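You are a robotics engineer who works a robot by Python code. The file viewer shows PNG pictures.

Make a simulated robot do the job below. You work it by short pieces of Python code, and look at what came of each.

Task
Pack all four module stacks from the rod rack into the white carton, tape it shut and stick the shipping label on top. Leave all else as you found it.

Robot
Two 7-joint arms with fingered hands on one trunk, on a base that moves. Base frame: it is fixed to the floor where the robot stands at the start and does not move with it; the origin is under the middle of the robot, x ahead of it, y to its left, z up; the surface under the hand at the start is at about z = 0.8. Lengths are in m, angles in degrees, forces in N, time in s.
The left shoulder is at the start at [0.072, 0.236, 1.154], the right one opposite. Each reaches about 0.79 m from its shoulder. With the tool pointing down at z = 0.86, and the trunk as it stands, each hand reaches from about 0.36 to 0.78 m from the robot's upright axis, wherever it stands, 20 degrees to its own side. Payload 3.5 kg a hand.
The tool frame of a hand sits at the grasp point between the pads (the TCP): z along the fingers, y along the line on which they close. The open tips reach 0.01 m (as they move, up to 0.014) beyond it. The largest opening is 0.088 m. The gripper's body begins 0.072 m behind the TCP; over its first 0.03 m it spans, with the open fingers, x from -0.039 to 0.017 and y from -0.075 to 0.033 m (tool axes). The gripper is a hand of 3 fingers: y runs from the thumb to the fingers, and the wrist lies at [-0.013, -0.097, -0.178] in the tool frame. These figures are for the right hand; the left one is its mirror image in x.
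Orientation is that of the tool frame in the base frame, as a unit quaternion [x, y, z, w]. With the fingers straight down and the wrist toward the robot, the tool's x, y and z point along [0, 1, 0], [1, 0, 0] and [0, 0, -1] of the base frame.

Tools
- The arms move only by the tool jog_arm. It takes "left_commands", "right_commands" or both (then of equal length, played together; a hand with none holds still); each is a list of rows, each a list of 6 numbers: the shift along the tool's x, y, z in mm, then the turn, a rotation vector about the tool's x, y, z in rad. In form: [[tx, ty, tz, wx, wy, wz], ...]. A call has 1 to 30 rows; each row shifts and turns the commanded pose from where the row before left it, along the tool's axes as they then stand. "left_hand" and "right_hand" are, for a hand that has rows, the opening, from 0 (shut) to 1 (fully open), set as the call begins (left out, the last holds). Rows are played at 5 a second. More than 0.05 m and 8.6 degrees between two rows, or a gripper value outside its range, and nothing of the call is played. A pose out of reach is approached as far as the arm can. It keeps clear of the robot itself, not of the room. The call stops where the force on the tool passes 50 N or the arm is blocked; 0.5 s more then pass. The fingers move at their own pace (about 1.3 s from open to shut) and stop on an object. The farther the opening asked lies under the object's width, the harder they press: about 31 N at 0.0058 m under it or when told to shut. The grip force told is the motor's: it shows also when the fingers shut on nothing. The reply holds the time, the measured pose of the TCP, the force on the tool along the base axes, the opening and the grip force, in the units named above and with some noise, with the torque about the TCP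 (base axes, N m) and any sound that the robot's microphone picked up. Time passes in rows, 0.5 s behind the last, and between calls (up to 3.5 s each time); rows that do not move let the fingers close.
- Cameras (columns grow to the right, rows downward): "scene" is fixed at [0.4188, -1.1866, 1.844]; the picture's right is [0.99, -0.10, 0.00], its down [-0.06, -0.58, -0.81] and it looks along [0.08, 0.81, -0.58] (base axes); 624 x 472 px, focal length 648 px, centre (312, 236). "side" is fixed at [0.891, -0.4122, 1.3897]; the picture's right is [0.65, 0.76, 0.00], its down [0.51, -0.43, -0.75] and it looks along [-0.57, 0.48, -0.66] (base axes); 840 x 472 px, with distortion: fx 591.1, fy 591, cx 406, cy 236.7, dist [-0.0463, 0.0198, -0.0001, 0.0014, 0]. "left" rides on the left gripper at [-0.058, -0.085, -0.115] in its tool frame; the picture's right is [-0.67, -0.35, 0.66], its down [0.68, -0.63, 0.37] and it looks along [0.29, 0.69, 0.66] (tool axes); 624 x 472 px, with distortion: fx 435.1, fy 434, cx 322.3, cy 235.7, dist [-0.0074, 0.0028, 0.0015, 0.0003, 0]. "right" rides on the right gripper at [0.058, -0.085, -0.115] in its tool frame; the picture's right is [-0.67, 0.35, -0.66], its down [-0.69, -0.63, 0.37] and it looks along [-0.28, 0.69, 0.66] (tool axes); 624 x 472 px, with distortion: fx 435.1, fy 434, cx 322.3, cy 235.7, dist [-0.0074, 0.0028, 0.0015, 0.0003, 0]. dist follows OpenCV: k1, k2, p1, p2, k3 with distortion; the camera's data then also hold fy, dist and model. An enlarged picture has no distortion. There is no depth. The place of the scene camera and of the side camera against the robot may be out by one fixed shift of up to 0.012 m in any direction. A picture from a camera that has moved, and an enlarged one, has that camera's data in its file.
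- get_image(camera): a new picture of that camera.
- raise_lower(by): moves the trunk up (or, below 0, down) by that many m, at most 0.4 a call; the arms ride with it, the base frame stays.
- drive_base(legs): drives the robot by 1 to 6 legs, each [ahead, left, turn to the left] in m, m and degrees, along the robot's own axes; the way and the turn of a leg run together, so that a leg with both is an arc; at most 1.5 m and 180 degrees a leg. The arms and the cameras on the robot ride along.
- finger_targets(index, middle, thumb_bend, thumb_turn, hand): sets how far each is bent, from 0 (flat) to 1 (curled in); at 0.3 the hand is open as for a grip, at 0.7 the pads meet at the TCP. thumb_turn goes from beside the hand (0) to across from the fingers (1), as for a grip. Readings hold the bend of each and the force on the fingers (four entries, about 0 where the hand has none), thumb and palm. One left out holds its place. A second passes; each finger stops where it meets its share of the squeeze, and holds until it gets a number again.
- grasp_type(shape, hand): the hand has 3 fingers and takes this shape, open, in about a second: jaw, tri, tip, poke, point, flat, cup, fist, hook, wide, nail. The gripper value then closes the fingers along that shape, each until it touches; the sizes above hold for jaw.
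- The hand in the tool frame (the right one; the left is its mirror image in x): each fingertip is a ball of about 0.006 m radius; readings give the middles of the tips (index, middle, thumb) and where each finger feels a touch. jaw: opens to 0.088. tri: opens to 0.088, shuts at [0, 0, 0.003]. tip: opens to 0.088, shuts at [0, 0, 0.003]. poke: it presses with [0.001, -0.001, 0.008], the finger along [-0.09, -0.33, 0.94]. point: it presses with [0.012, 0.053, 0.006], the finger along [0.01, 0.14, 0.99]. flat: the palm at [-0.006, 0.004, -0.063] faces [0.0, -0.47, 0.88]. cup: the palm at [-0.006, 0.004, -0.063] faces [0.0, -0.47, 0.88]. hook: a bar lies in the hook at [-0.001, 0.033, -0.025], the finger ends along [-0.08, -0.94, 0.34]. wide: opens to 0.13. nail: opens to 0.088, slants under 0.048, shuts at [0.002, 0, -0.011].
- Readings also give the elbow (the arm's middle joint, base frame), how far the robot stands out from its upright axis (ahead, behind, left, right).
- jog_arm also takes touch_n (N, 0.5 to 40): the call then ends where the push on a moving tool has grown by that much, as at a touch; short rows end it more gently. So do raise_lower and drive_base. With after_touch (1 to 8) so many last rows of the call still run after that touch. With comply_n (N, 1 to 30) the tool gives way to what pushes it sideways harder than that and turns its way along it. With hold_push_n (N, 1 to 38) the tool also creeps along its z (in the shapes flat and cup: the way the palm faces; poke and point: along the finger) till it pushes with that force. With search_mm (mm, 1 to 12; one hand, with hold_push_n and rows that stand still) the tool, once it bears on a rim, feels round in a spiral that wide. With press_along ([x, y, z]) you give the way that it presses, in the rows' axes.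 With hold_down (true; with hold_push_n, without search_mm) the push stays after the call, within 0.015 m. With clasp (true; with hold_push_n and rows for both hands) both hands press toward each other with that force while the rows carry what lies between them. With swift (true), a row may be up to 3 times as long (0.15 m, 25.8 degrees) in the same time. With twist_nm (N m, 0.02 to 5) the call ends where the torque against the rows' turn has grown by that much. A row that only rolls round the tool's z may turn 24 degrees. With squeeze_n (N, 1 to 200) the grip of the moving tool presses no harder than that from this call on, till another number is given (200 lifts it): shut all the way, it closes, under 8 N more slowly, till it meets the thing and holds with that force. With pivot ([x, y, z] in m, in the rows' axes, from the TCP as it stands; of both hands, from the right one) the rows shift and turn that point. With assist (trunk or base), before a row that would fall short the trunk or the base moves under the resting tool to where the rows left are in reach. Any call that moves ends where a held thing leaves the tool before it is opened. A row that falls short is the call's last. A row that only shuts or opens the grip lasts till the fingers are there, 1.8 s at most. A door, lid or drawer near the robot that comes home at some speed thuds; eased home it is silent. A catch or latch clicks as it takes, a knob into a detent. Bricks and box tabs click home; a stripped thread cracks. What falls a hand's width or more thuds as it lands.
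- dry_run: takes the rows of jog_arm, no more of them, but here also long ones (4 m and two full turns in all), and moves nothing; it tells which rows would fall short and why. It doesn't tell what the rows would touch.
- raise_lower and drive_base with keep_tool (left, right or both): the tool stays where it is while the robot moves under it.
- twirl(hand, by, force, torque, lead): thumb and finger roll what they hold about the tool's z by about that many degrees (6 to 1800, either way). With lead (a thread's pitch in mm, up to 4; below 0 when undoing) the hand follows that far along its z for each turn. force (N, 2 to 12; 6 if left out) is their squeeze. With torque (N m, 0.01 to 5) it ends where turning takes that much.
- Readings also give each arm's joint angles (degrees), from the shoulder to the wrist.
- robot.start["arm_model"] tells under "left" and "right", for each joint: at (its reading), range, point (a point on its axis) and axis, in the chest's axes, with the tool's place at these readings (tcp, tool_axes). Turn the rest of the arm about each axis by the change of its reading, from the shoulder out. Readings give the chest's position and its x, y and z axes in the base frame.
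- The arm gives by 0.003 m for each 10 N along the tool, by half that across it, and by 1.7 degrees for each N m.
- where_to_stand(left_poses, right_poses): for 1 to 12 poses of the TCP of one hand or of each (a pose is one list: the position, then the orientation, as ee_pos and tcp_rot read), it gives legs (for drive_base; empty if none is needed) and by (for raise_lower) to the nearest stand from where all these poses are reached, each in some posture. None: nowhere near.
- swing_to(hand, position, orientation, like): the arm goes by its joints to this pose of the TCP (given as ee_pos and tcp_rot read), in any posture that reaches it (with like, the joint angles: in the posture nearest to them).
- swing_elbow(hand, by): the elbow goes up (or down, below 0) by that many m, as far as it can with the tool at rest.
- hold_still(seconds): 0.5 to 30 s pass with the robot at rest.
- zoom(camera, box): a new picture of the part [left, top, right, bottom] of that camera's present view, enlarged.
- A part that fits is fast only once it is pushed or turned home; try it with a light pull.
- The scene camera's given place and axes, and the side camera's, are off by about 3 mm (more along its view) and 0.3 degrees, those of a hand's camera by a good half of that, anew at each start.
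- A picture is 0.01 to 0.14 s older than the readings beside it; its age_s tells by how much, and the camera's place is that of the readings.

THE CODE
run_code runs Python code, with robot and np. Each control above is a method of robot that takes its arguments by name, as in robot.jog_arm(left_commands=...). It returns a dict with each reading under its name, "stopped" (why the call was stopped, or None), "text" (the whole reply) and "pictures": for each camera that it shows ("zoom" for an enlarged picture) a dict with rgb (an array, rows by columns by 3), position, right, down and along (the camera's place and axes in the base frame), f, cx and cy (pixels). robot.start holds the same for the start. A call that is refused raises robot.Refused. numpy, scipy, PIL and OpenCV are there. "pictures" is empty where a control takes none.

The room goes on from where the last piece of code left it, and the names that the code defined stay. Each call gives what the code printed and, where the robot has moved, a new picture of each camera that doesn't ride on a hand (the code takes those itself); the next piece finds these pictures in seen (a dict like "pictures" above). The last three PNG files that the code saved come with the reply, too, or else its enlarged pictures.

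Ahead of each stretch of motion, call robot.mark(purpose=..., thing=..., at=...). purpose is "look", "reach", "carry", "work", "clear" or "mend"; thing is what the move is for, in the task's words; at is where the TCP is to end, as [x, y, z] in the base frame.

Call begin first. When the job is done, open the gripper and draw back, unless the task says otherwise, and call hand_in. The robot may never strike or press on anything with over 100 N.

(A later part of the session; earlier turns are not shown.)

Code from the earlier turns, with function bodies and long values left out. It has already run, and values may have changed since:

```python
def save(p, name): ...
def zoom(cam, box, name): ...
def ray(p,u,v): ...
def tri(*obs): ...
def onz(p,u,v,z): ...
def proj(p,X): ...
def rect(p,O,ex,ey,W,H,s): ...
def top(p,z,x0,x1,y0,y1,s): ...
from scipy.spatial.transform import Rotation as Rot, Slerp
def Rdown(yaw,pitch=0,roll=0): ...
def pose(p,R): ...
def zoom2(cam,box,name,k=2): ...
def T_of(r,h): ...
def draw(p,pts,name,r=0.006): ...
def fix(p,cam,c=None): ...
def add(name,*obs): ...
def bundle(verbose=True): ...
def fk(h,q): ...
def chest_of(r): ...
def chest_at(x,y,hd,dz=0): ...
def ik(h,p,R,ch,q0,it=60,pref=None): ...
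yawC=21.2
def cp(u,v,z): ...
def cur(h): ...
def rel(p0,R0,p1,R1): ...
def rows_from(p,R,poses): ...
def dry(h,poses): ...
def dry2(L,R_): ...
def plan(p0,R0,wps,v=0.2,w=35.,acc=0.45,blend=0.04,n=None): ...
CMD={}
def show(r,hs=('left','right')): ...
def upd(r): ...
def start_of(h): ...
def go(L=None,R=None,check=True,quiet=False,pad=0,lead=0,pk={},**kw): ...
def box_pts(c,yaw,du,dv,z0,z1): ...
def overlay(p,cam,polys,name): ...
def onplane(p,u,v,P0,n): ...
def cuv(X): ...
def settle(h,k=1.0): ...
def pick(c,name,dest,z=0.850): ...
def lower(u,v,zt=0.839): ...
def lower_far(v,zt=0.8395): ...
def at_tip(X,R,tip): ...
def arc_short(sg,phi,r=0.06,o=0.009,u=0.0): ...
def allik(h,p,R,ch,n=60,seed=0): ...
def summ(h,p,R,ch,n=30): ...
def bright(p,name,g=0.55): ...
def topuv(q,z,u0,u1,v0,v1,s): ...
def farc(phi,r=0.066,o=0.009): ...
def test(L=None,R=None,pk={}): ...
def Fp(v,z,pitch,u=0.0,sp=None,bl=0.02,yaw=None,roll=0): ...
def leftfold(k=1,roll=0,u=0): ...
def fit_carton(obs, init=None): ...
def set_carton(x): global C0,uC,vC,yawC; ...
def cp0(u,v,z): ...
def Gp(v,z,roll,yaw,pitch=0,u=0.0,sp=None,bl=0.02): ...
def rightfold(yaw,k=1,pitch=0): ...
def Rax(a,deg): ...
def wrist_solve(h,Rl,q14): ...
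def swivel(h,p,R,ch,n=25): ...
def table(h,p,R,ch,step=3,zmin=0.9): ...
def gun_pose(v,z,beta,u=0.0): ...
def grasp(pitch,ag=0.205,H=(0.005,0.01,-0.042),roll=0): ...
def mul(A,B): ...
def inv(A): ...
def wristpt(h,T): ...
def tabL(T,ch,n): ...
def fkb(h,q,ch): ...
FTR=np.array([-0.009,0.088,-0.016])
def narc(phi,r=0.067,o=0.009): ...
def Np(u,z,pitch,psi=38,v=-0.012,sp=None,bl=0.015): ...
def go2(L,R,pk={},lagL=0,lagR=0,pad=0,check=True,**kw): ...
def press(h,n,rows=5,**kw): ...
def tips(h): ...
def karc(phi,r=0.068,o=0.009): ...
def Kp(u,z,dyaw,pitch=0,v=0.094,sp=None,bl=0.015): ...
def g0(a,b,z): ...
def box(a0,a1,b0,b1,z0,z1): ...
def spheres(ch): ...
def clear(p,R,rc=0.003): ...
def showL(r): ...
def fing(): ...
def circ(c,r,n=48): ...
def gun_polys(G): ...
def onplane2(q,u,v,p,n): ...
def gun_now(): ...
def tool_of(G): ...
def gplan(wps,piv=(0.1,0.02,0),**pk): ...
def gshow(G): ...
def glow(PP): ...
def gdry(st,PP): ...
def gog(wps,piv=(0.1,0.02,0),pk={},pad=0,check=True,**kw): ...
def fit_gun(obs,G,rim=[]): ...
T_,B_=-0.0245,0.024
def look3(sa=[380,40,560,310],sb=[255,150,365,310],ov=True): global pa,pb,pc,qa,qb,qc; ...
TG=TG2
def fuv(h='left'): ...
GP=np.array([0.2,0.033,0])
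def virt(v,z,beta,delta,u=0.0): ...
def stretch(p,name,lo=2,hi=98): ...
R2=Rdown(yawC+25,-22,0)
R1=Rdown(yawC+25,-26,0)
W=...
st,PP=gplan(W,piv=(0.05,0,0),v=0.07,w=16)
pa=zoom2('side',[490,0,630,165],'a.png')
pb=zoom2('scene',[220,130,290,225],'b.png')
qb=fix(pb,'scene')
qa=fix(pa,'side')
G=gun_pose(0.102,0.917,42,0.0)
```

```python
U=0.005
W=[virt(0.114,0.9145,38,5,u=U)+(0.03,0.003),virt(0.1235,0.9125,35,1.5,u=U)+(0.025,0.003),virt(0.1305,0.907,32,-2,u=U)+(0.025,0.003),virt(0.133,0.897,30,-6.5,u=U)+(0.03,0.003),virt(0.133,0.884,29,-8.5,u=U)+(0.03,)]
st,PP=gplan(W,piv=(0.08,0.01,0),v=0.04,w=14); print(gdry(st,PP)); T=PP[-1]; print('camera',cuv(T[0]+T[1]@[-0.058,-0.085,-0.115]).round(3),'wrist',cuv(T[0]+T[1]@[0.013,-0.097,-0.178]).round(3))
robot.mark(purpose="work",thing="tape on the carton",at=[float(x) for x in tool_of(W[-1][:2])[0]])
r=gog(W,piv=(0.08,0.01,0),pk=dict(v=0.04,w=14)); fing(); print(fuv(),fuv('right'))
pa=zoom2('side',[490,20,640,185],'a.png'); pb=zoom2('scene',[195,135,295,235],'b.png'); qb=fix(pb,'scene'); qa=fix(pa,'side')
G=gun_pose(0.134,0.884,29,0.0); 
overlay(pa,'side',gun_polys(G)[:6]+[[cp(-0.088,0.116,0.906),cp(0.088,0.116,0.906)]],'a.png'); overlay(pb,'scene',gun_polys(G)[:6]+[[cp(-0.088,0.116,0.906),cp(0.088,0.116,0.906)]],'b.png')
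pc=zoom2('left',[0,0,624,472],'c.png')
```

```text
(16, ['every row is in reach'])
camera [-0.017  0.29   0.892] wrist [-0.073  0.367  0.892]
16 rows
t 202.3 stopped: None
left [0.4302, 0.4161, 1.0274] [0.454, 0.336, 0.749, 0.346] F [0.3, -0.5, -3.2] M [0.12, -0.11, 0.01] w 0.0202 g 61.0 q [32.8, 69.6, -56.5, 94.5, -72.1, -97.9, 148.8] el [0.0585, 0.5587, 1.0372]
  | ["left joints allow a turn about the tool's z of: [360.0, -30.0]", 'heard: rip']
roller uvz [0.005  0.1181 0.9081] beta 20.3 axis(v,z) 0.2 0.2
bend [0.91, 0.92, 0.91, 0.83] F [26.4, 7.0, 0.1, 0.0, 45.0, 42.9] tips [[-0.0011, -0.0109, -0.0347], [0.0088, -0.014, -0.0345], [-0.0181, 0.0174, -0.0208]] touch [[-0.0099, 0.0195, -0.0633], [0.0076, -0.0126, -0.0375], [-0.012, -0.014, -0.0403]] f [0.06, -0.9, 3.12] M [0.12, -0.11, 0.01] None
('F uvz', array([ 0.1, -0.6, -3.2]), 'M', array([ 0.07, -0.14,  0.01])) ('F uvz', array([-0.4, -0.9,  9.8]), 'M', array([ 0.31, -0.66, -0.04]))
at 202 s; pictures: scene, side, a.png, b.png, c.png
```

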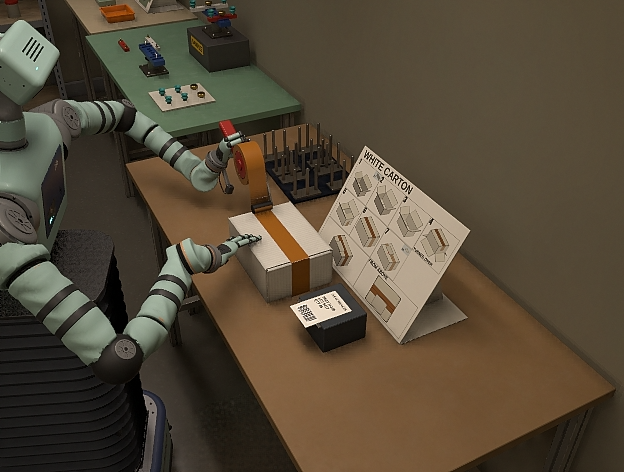

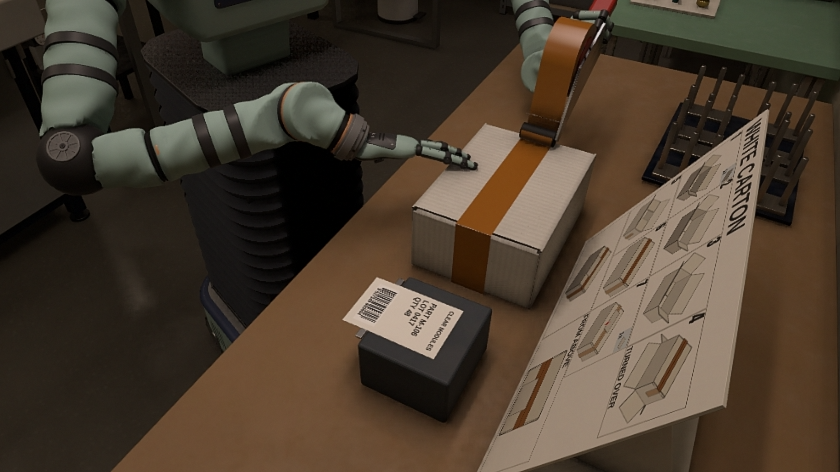

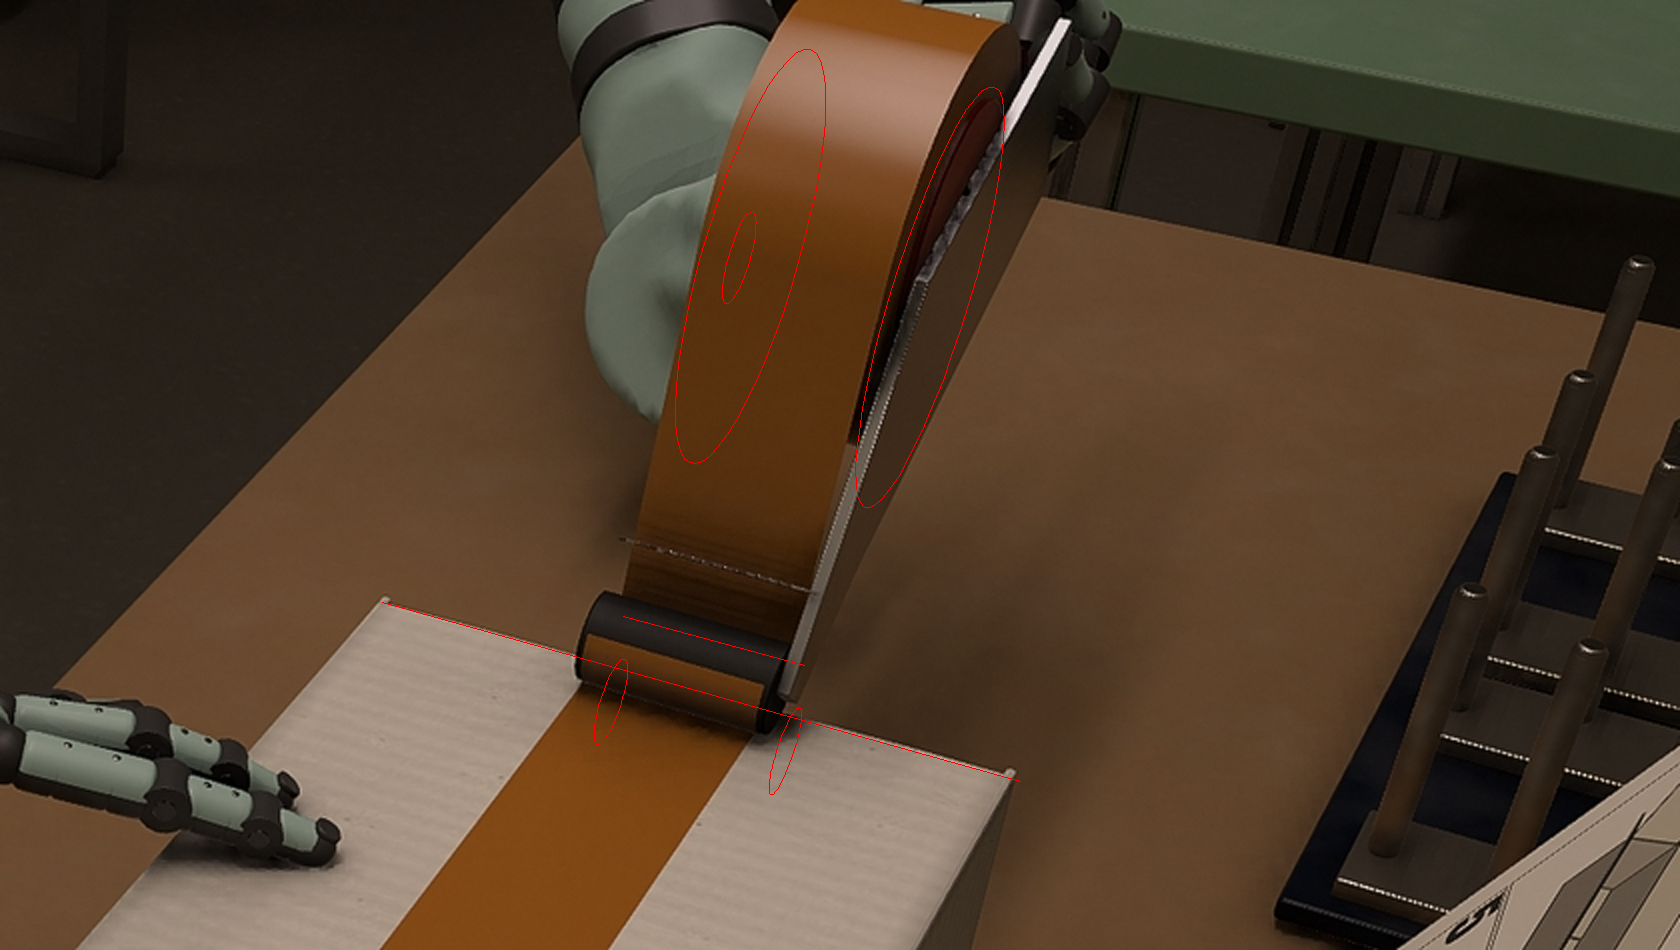

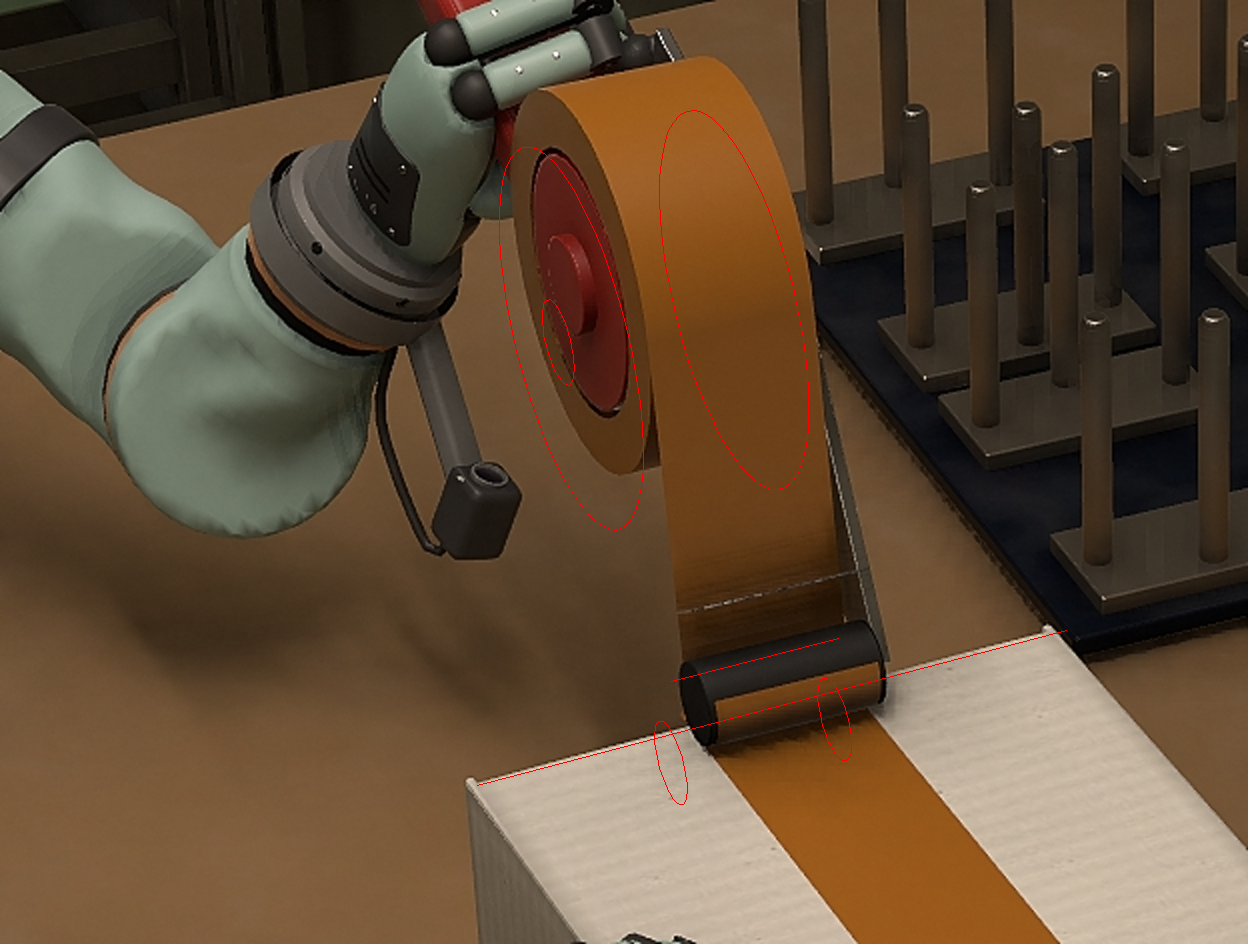

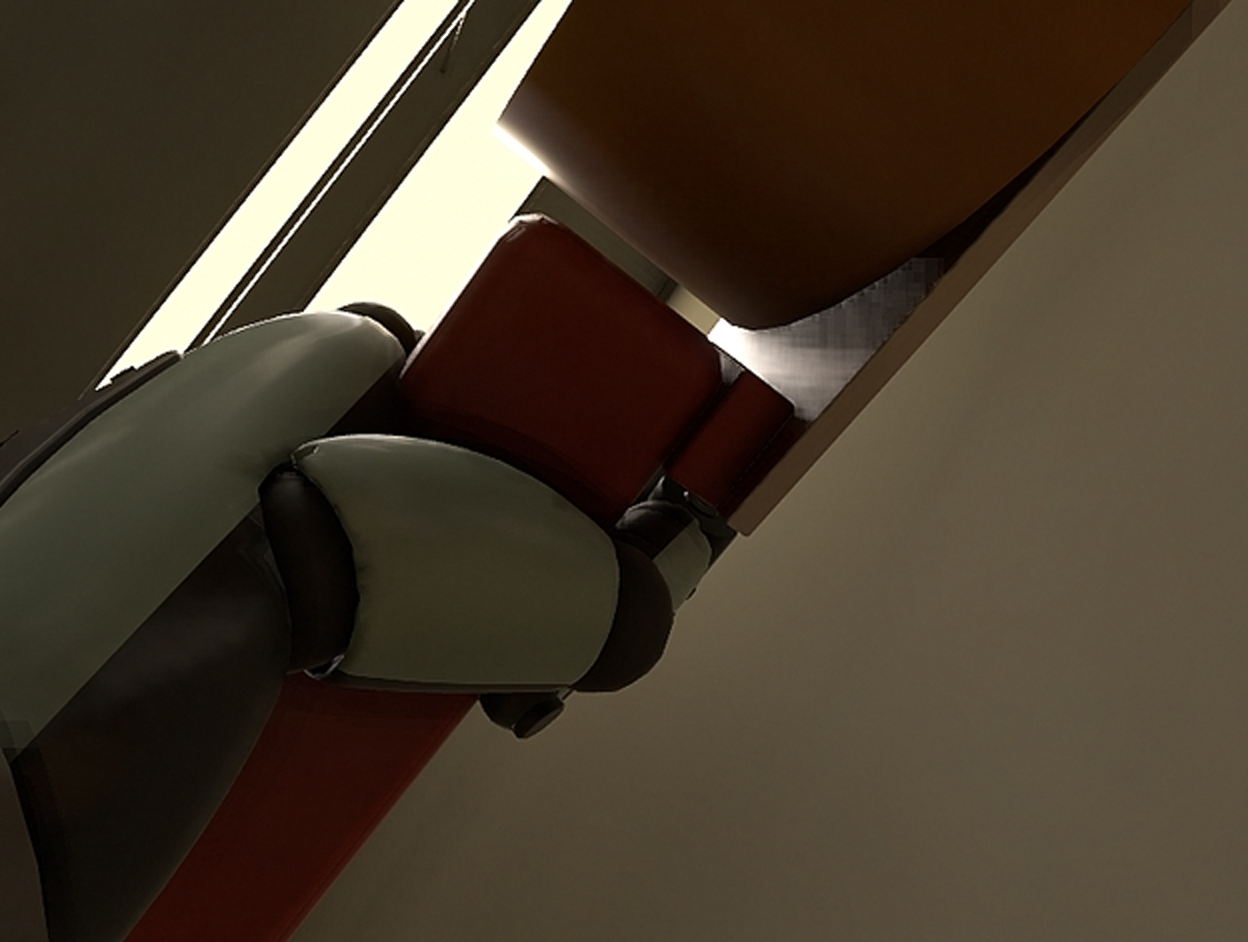

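```python
X,e=tri((qb,698,705),(qa,594,637)); print('roller face',cuv(X).round(4),e)
X,e=tri((qb,235,415),(qa,690,305)); print('wrist housing',cuv(X).round(4),e)
print(gshow(mul(CMD['left'],TG)), gshow(virt(0.112,0.917,17.5,3,U)))
U=0.004
W=[virt(0.117,0.9165,19,4.5,u=U)+(0.025,0.002),virt(0.1245,0.9135,21,3.5,u=U)+(0.025,0.002),virt(0.1305,0.9085,23,2.3,u=U)+(0.025,0.002),virt(0.133,0.902,25,0.3,u=U)+(0.025,0.002),virt(0.133,0.895,26.5,-2.5,u=U)+(0.025,)]
st,PP=gplan(W,piv=(0.08,0.01,0),v=0.04,w=14); print(gdry(st,PP)); T=PP[-1]; print('wrist',cuv(T[0]+T[1]@[0.013,-0.097,-0.178]).round(3))
robot.mark(purpose="work",thing="tape on the carton",at=[float(x) for x in tool_of(W[-1][:2])[0]])
r=gog(W,piv=(0.05,0.01,0),pk=dict(v=0.04,w=14),pad=2); fing(); print(fuv(),fuv('right'))
def lookL(G):
    global pa,pb,qa,qb
    pa=zoom2('side',[490,20,640,185],'a.png'); pb=zoom2('scene',[195,135,295,235],'b.png'); qb=fix(pb,'scene'); qa=fix(pa,'side')
    E=[[cp(-0.088,0.116,0.906),cp(0.088,0.116,0.906)]]
    overlay(pa,'side',gun_polys(G)[:6]+E,'a.png'); overlay(pb,'scene',gun_polys(G)[:6]+E,'b.png')
lookL(gun_pose(0.134,0.895,26.5,0.0))
```

```text
roller face [-0.0256  0.1092  0.9176] [0.0002 0.0002]
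wrist housing [-0.0802  0.3427  0.8993] [0.0001 0.0001]
roller uvz [0.005  0.1161 0.9089] beta 20.5 axis(v,z) -0.0 0.0 roller uvz [0.005  0.117  0.9077] beta 20.5 axis(v,z) 0.0 0.0
(5, ['every row is in reach'])
wrist [-0.074  0.38   0.9  ]
7 rows
t 204.0 stopped: None
left [0.4271, 0.4185, 1.0311] [0.469, 0.322, 0.753, 0.331] F [-0.4, -0.1, -1.5] M [-0.26, -0.16, -0.03] w 0.0197 g 66.8 q [33.4, 71.7, -58.5, 94.9, -72.5, -96.9, 147.9] el [0.062, 0.5597, 1.0534]
  | ["left joints allow a turn about the tool's z of: [360.0, -30.0]"]
roller uvz [0.0032 0.1276 0.9031] beta 23.2 axis(v,z) 0.3 0.1
bend [0.91, 0.92, 0.91, 0.83] F [29.1, 7.4, 0.1, 0.0, 53.5, 44.0] tips [[-0.0011, -0.0109, -0.0347], [0.0095, -0.0143, -0.0364], [-0.0172, 0.0177, -0.0206]] touch [[-0.0099, 0.02, -0.0631], [0.009, -0.0129, -0.038], [-0.012, -0.0142, -0.0393]] f [-0.37, 0.31, -0.49] M [-0.26, -0.16, -0.03] None
('F uvz', array([-0.4,  0. , -1.5]), 'M', array([-0.3 , -0.06, -0.03])) ('F uvz', array([-0.2, -1. , 11.8]), 'M', array([ 0.35, -0.68, -0.06]))
at 204 s; pictures: scene, side, a.png, b.png
```

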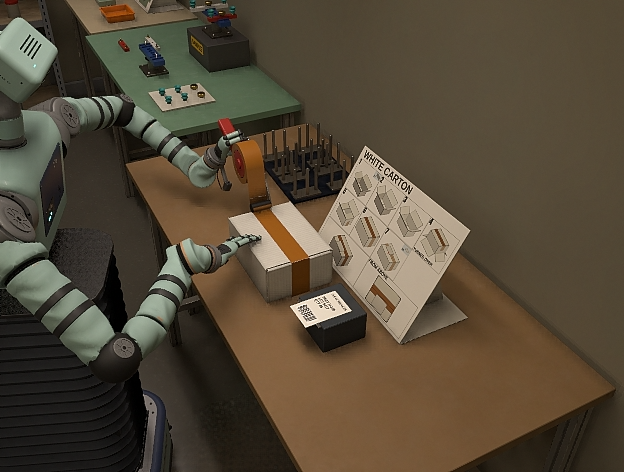

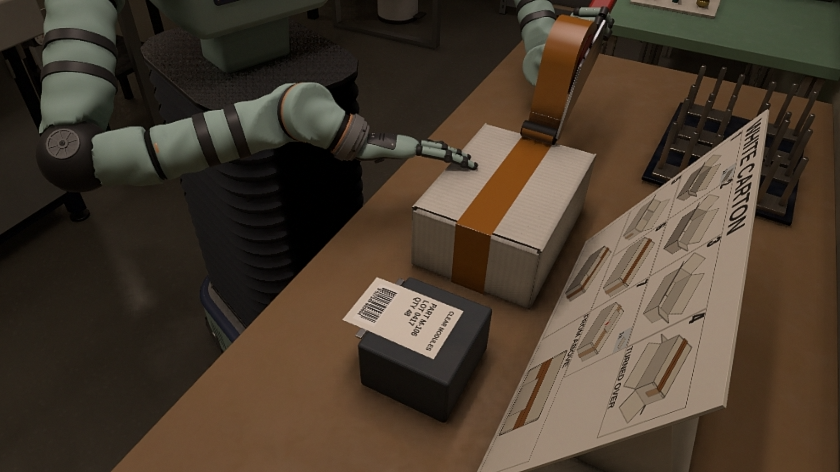

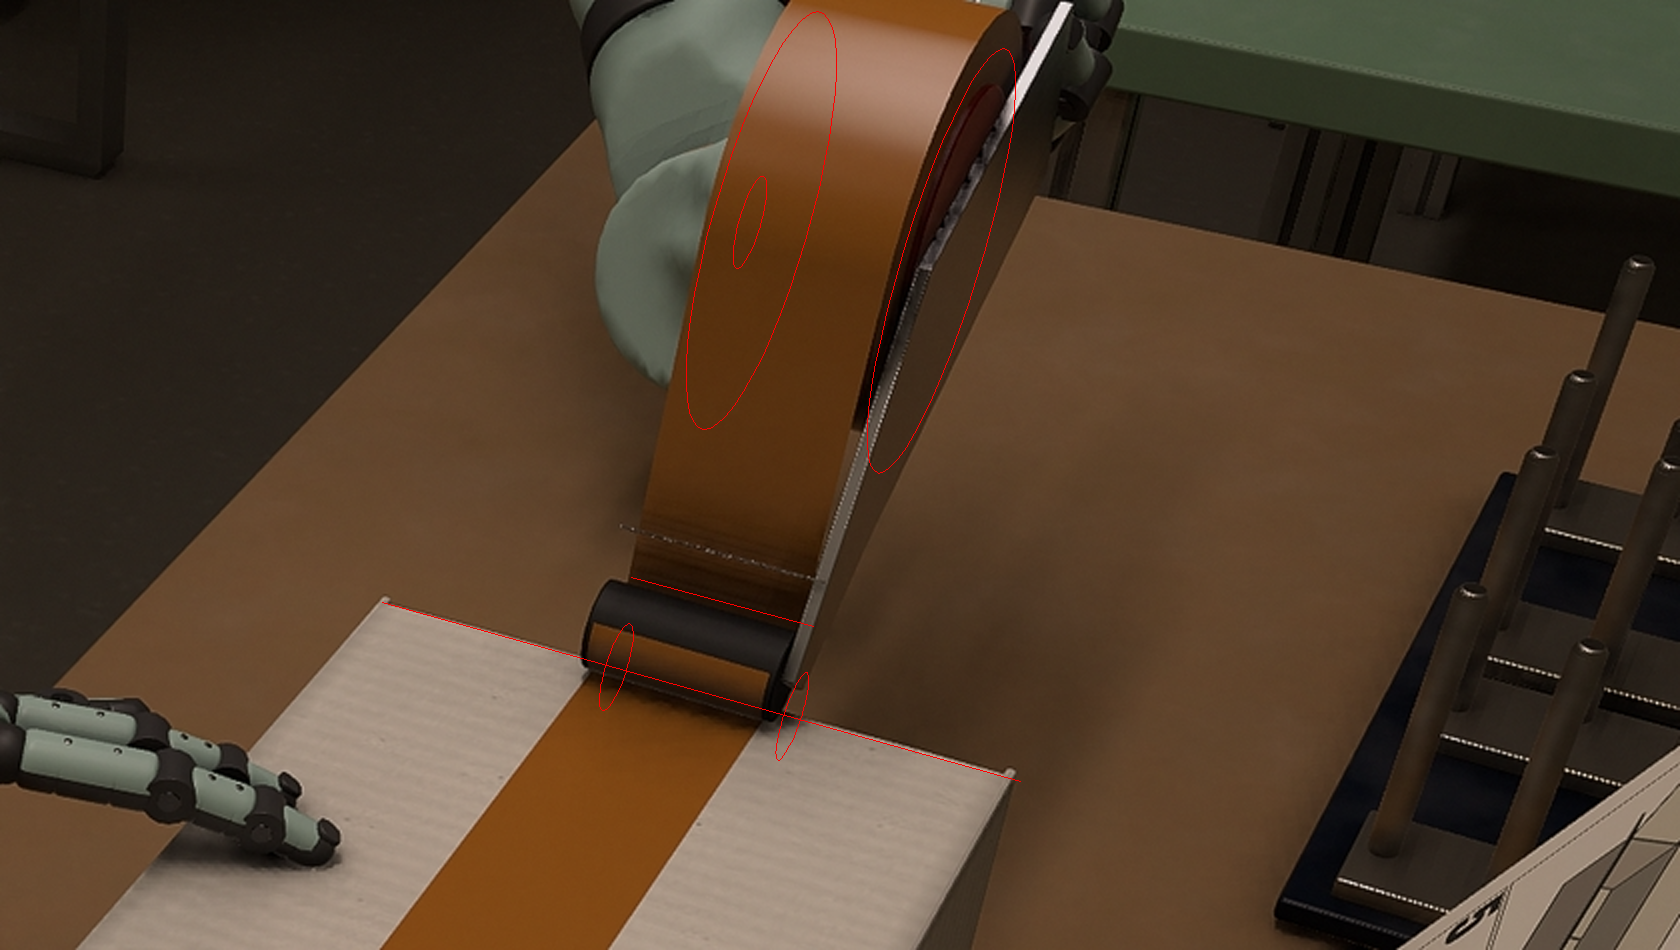

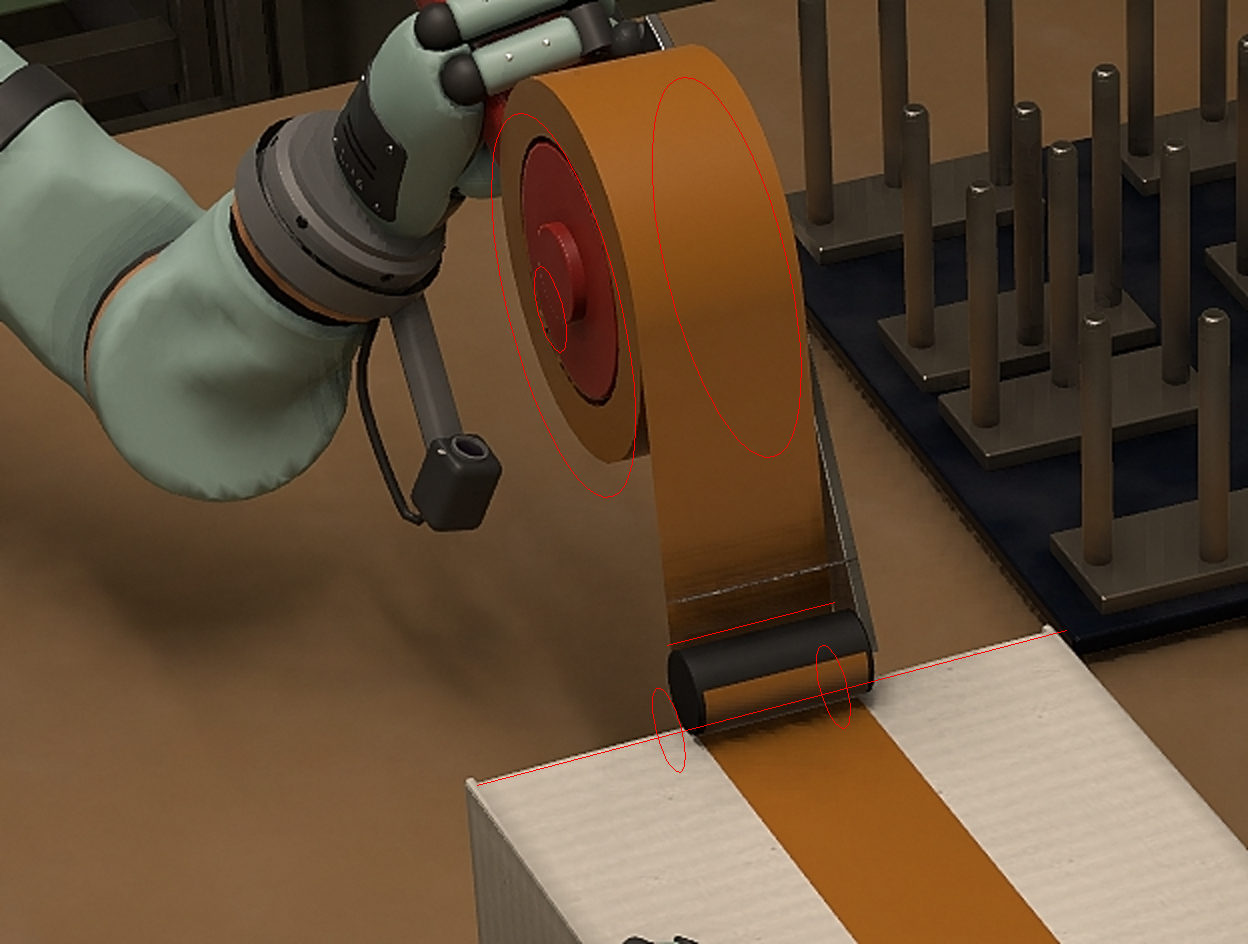

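```python
X,e=tri((qb,686,692),(qa,600,625)); Xr=cuv(X); print('roller face',Xr.round(4),e)
Gc=mul(CMD['left'],TG); gc=cuv(Gc[0]+Gc[1]@GP); Gm=gun_now(); gm=cuv(Gm[0]+Gm[1]@GP); print('grip cmd',gc.round(4),'meas',gm.round(4),'L',np.hypot(*(gm-Xr)[1:]).round(4))
def gp(v,z,bv,u=0.004):
    R=gun_pose(0,0,bv)[1]; return cp(u,v,z)-R@GP,R
W=[gp(0.307,1.017,25.5)+(0.025,0.002),gp(0.3075,1.012,27)+(0.025,0.002),gp(0.3045,1.0105,21.5)+(0.025,)]
robot.mark(purpose="work",thing="tape on the carton",at=[float(x) for x in tool_of(W[-1][:2])[0]])
r=gog(W,piv=(0.05,0.01,0),pk=dict(v=0.025,w=8),pad=2); fing(); print(fuv(),fuv('right'))
lookL(gun_pose(0.134,0.897,24.5,0.0))
```

```text
roller face [-0.0263  0.1159  0.9178] [0.0005 0.0005]
grip cmd [0.004  0.2973 1.0138] meas [0.002  0.2984 1.0122] L 0.2055
10 rows
t 206.5 stopped: None
left [0.4253, 0.4272, 1.0292] [0.462, 0.329, 0.751, 0.339] F [0.0, 0.6, -3.7] M [0.39, -0.07, -0.03] w 0.0198 g 62.9 q [32.0, 70.9, -57.0, 93.9, -72.3, -98.5, 149.8] el [0.0565, 0.5628, 1.0492]
  | ["left joints allow a turn about the tool's z of: [360.0, -30.0]"]
roller uvz [0.0041 0.1333 0.9055] beta 21.7 axis(v,z) 0.2 0.1
bend [0.91, 0.91, 0.91, 0.84] F [27.5, 8.7, 0.1, 0.0, 45.4, 44.4] tips [[-0.0025, -0.0098, -0.0336], [0.009, -0.0128, -0.0342], [-0.0175, 0.0166, -0.0205]] touch [[-0.0086, 0.0193, -0.0628], [0.0077, -0.0114, -0.037], [-0.0117, -0.0139, -0.0398]] f [0.04, -0.15, -4.33] M [0.39, -0.07, -0.03] None
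('F uvz', array([ 0.2,  0.6, -3.7]), 'M', array([ 0.34, -0.2 , -0.03])) ('F uvz', array([ 1.4, -0.2,  8.4]), 'M', array([ 0.25, -0.45, -0.04]))
at 206 s; pictures: scene, side, a.png, b.png
```

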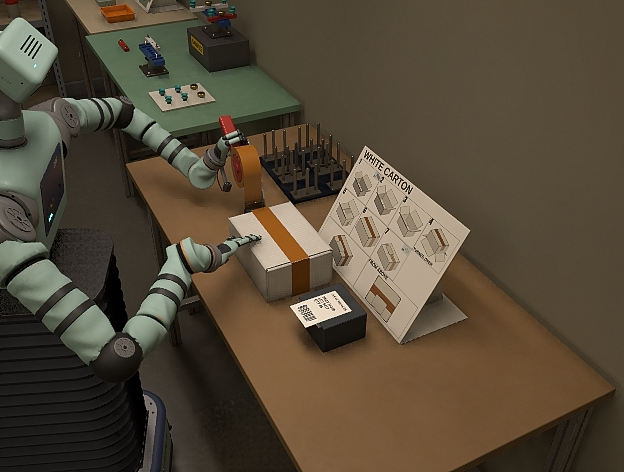

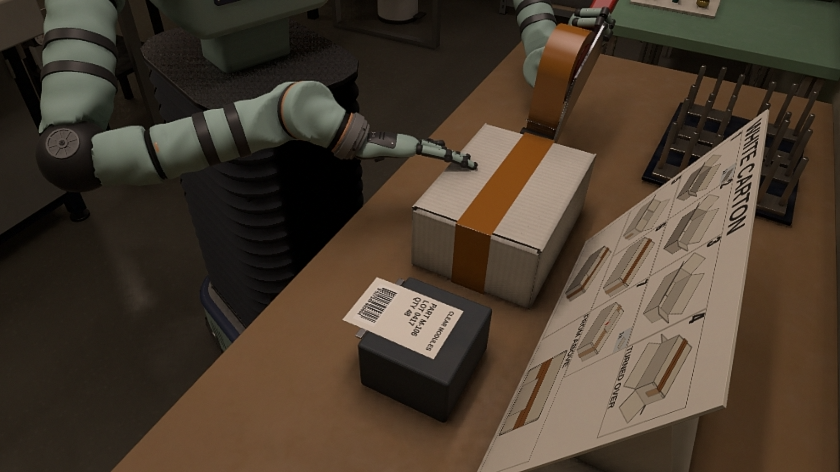

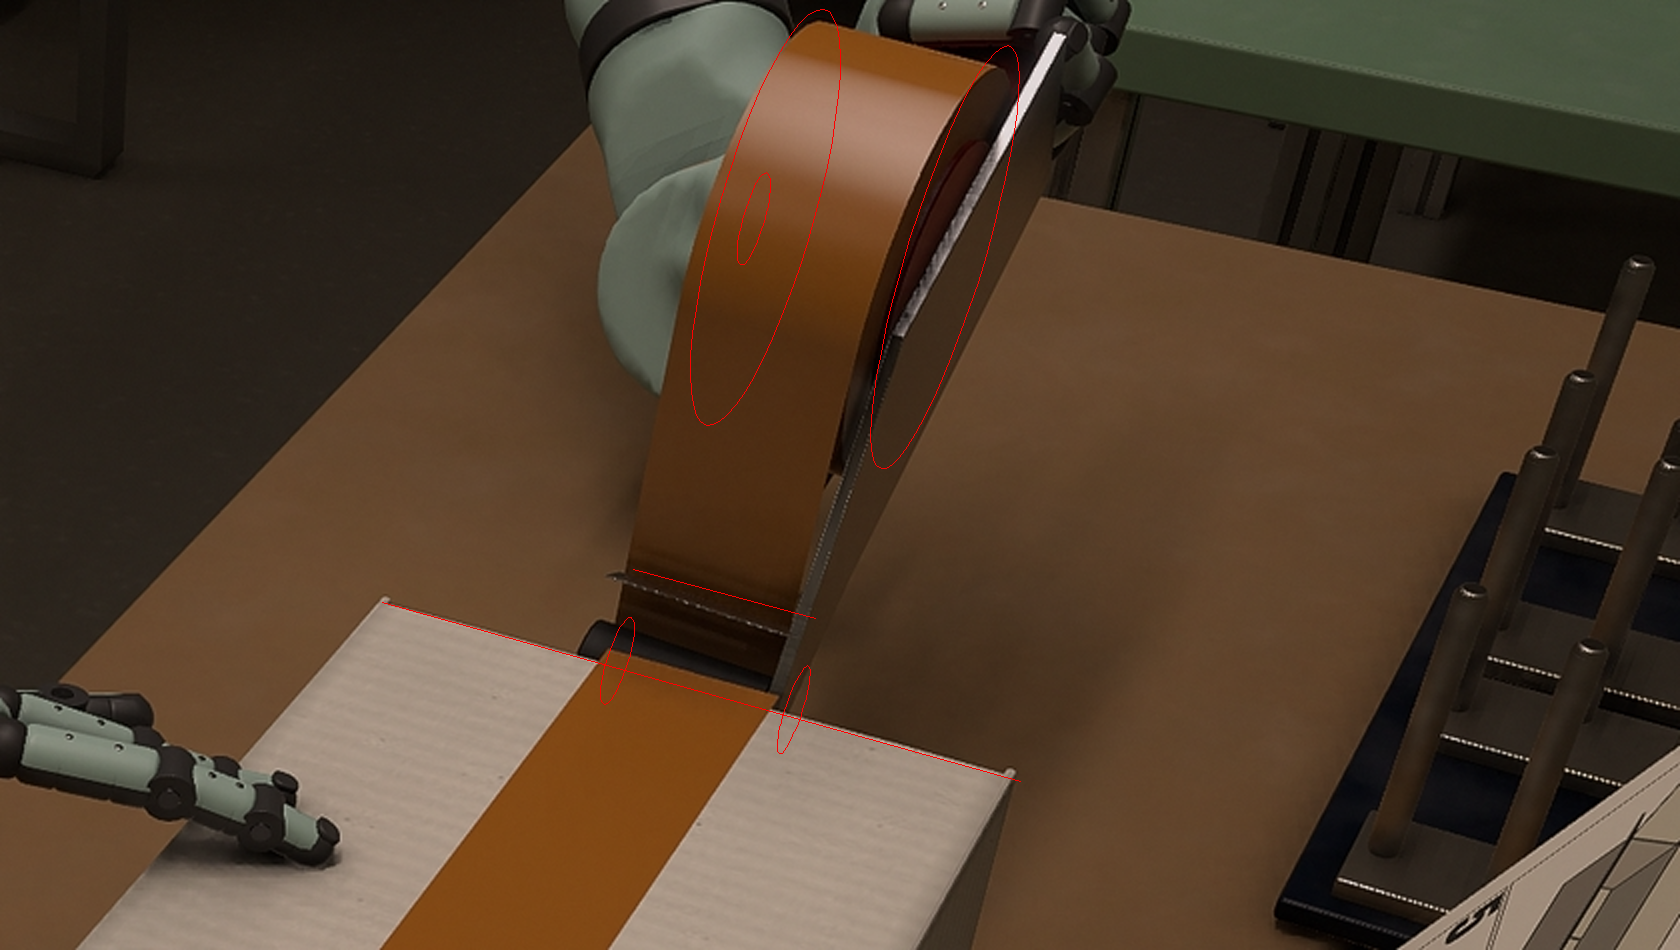

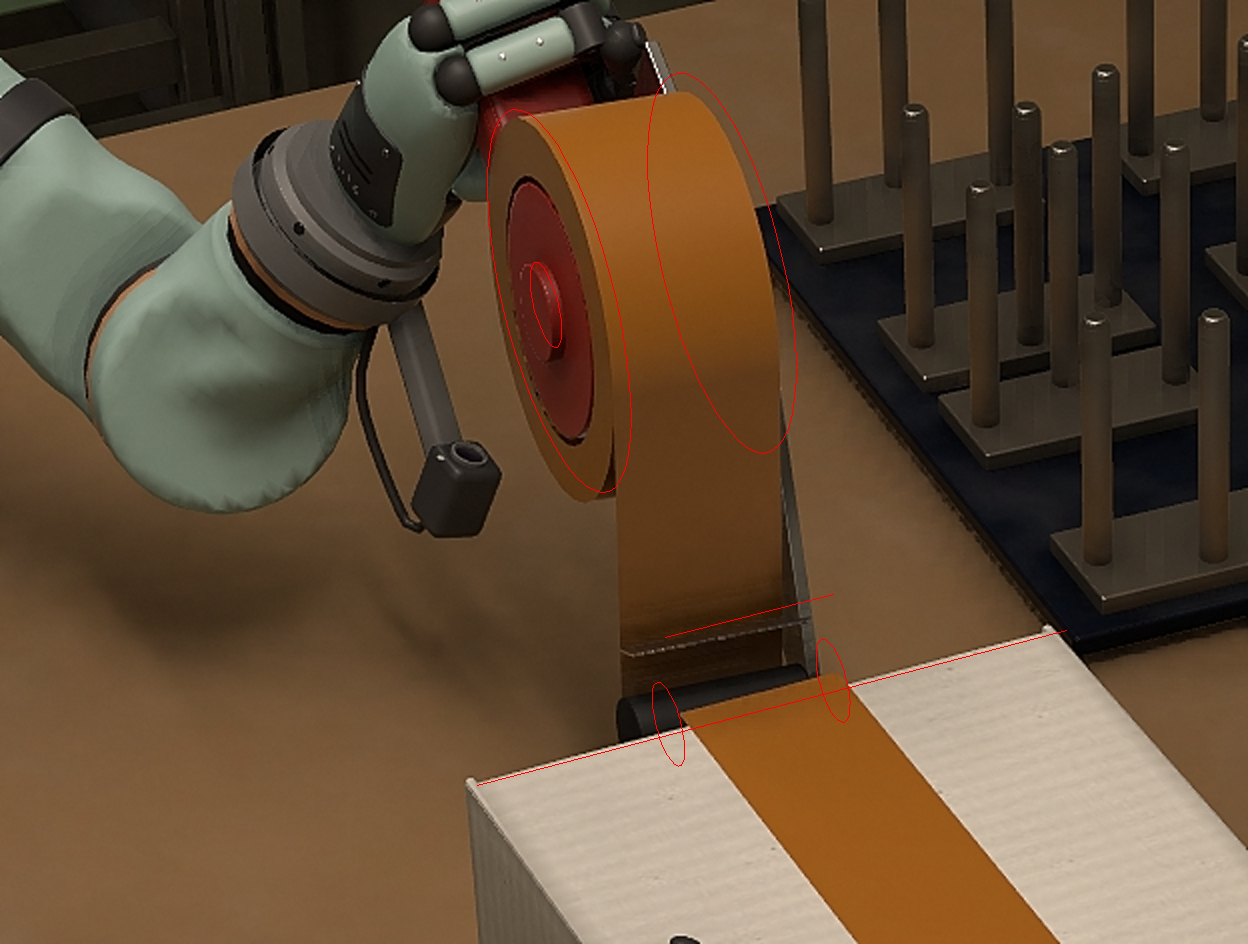

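```python
obs=[(qb,'K',537,312),(qb,'R',633,738),(qa,'R',594,664)]
rim=[(qb,T_,*x) for x in((520,114),(488,190),(585,500),(614,400),(575,190))]+[(qa,T_,*x) for x in((812,24),(735,130),(680,290))]+[(qa,B_,*x) for x in((995,70),(915,180),(860,335))]+[(qb,B_,*x) for x in((685,93),(740,170),(775,300))]
G=fit_gun(obs,gun_pose(0.138,0.893,26,-0.005),rim); print(gshow(G)); print(gshow(gun_now()))
TG3=mul(inv(cur('left')),G); print('change',np.degrees(Rot.from_matrix(TG[1].T@TG3[1]).as_rotvec()).round(1))
overlay(pa,'side',gun_polys(G)[:6],'a.png'); overlay(pb,'scene',gun_polys(G)[:6],'b.png')
```

```text
res mm [ 0.3  0.3 -0.4  0.2 -0.2 -0.7 -1.5 -0.7  0.1 -0.4 -1.3 -0.6 -0.2  0.2
 -0.7  0.8  0.7  0.5  0.9  0.3]
roller uvz [-0.0086  0.1395  0.8897] beta 28.4 axis(v,z) -2.8 -1.8
roller uvz [0.0041 0.1333 0.9055] beta 21.7 axis(v,z) 0.2 0.1
change [ 0.5 -3.5  6.7]
at 206 s; pictures: a.png, b.png
```

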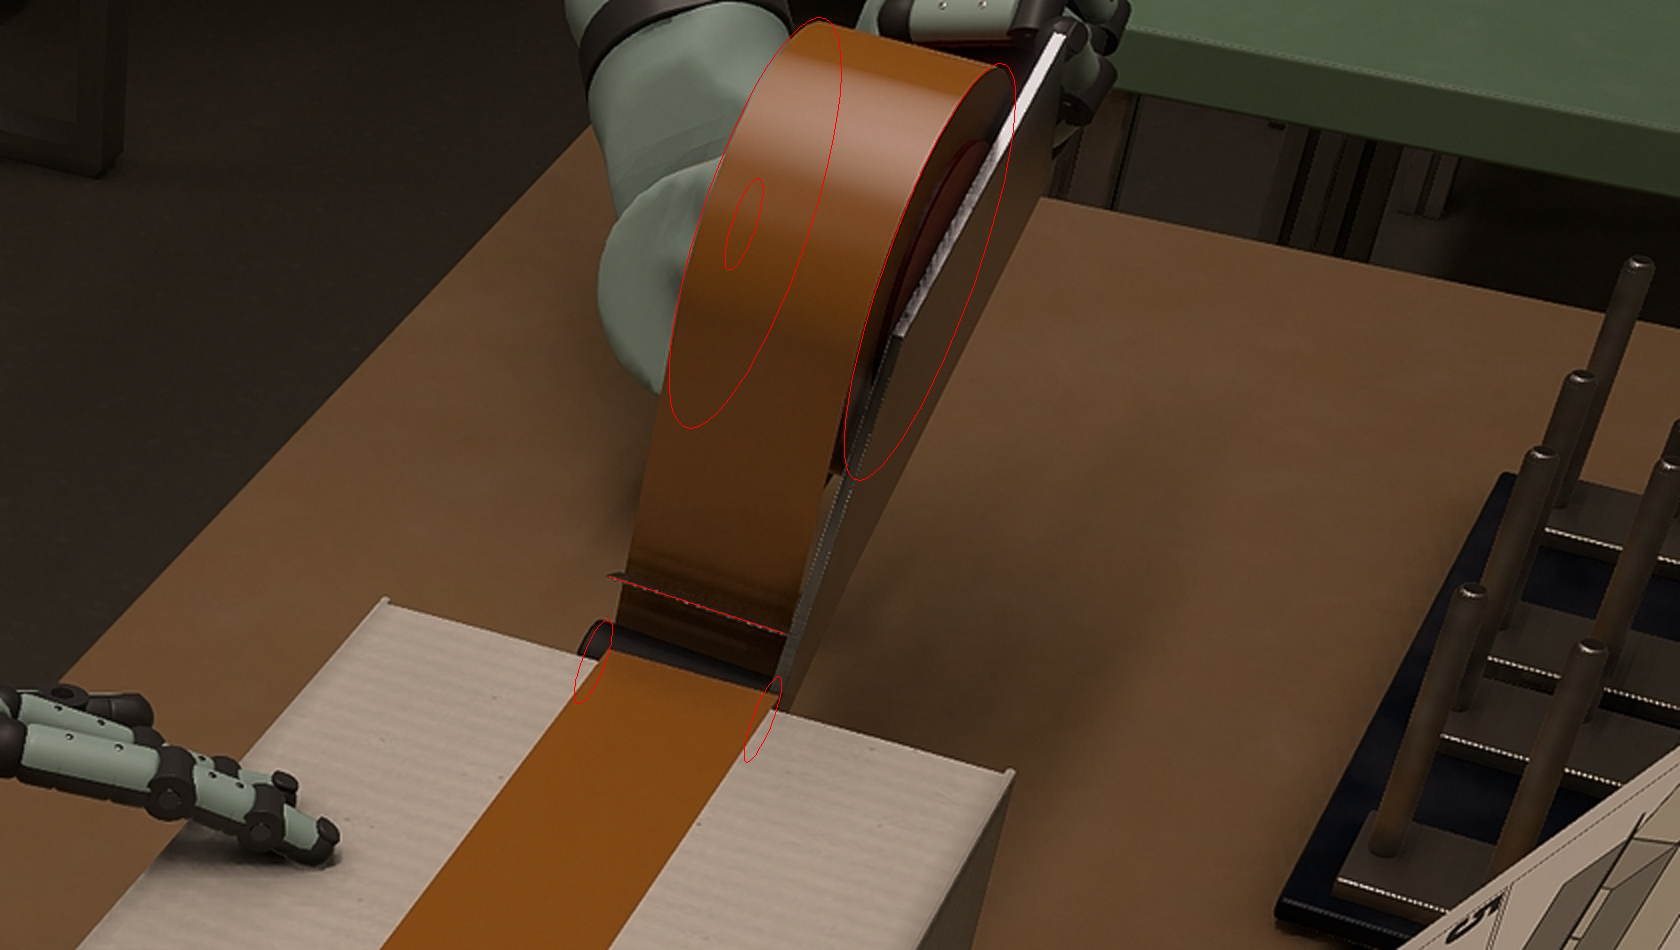

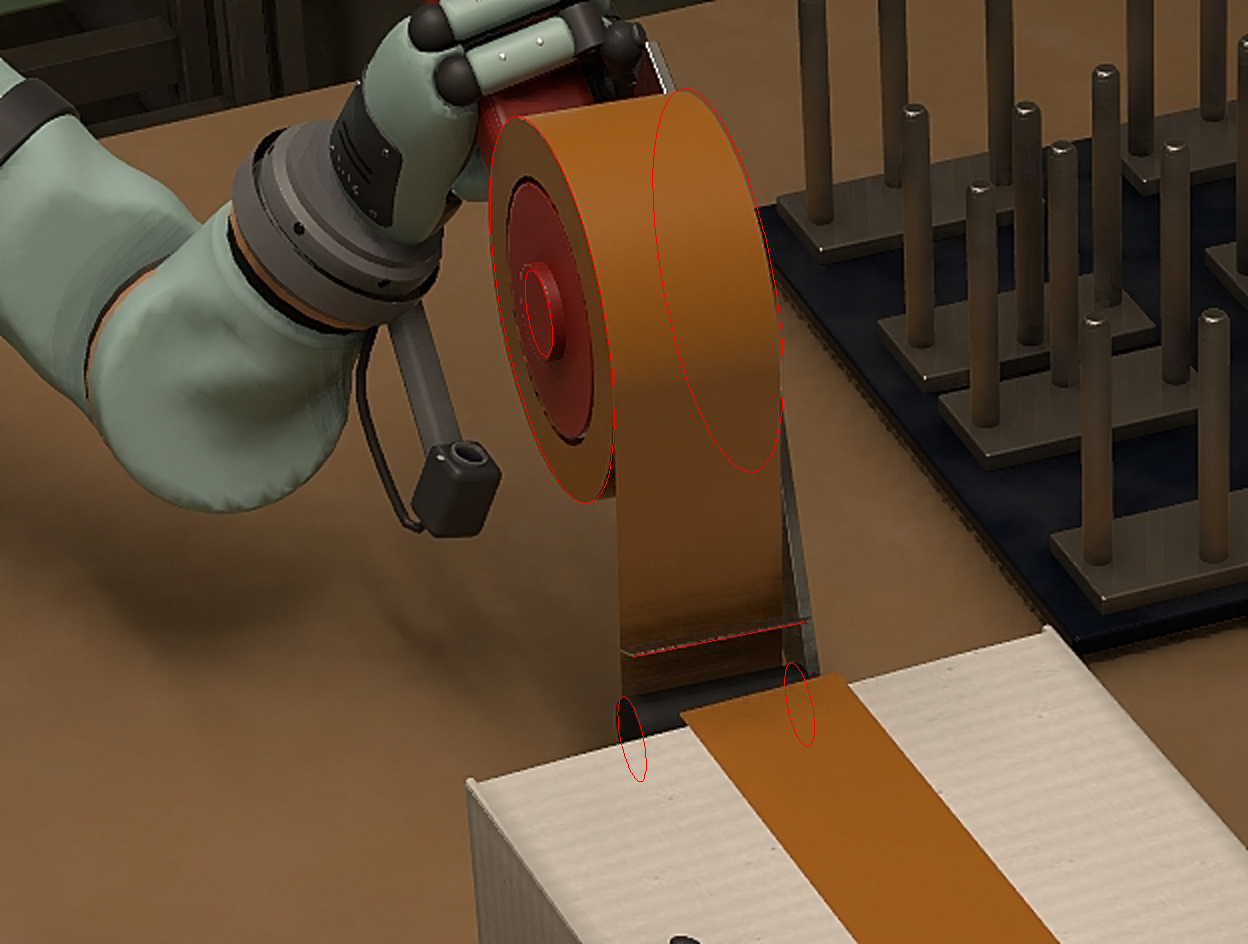

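```python
TG2_=TG; TG=TG3; settle('left')
W=[virt(0.1345,0.8975,28,0,u=0.001)+(0.025,0.002),virt(0.134,0.897,28,-6,u=0.004)+(0.025,)]
robot.mark(purpose="work",thing="tape on the carton",at=[float(x) for x in tool_of(W[-1][:2])[0]])
r=gog(W,piv=(0.05,0.01,0),pk=dict(v=0.025,w=8),pad=2); fing(); print(fuv(),fuv('right'))
lookL(gun_pose(0.134,0.897,28,0.0))
```

```text
9 rows
t 208.8 stopped: None
left [0.4258, 0.4266, 1.0356] [0.414, 0.359, 0.76, 0.349] F [-1.6, 2.7, -3.7] M [0.83, 0.04, -0.1] w 0.0206 g 68.5 q [31.2, 66.7, -53.7, 92.8, -70.3, -101.8, 149.6] el [0.0603, 0.5507, 1.0272]
  | ["left joints allow a turn about the tool's z of: [360.0, -30.0]"]
roller uvz [0.0049 0.1229 0.9112] beta 22.8 axis(v,z) 0.1 0.3
bend [0.91, 0.91, 0.92, 0.83] F [24.2, 14.3, 0.0, 0.1, 49.7, 49.8] tips [[-0.0025, -0.0098, -0.0336], [0.0087, -0.0131, -0.0326], [-0.0203, 0.0164, -0.0216]] touch [[-0.0089, 0.0189, -0.063], [0.008, -0.0114, -0.0363], [-0.0127, -0.0137, -0.0402]] f [-0.57, 2.8, -3.64] M [0.83, 0.04, -0.1] None
('F uvz', array([-0.6,  3.1, -3.7]), 'M', array([ 0.79, -0.25, -0.1 ])) ('F uvz', array([-0. , -1.8,  9.3]), 'M', array([ 0.37, -0.7 , -0.06]))
at 209 s; pictures: scene, side, a.png, b.png
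```

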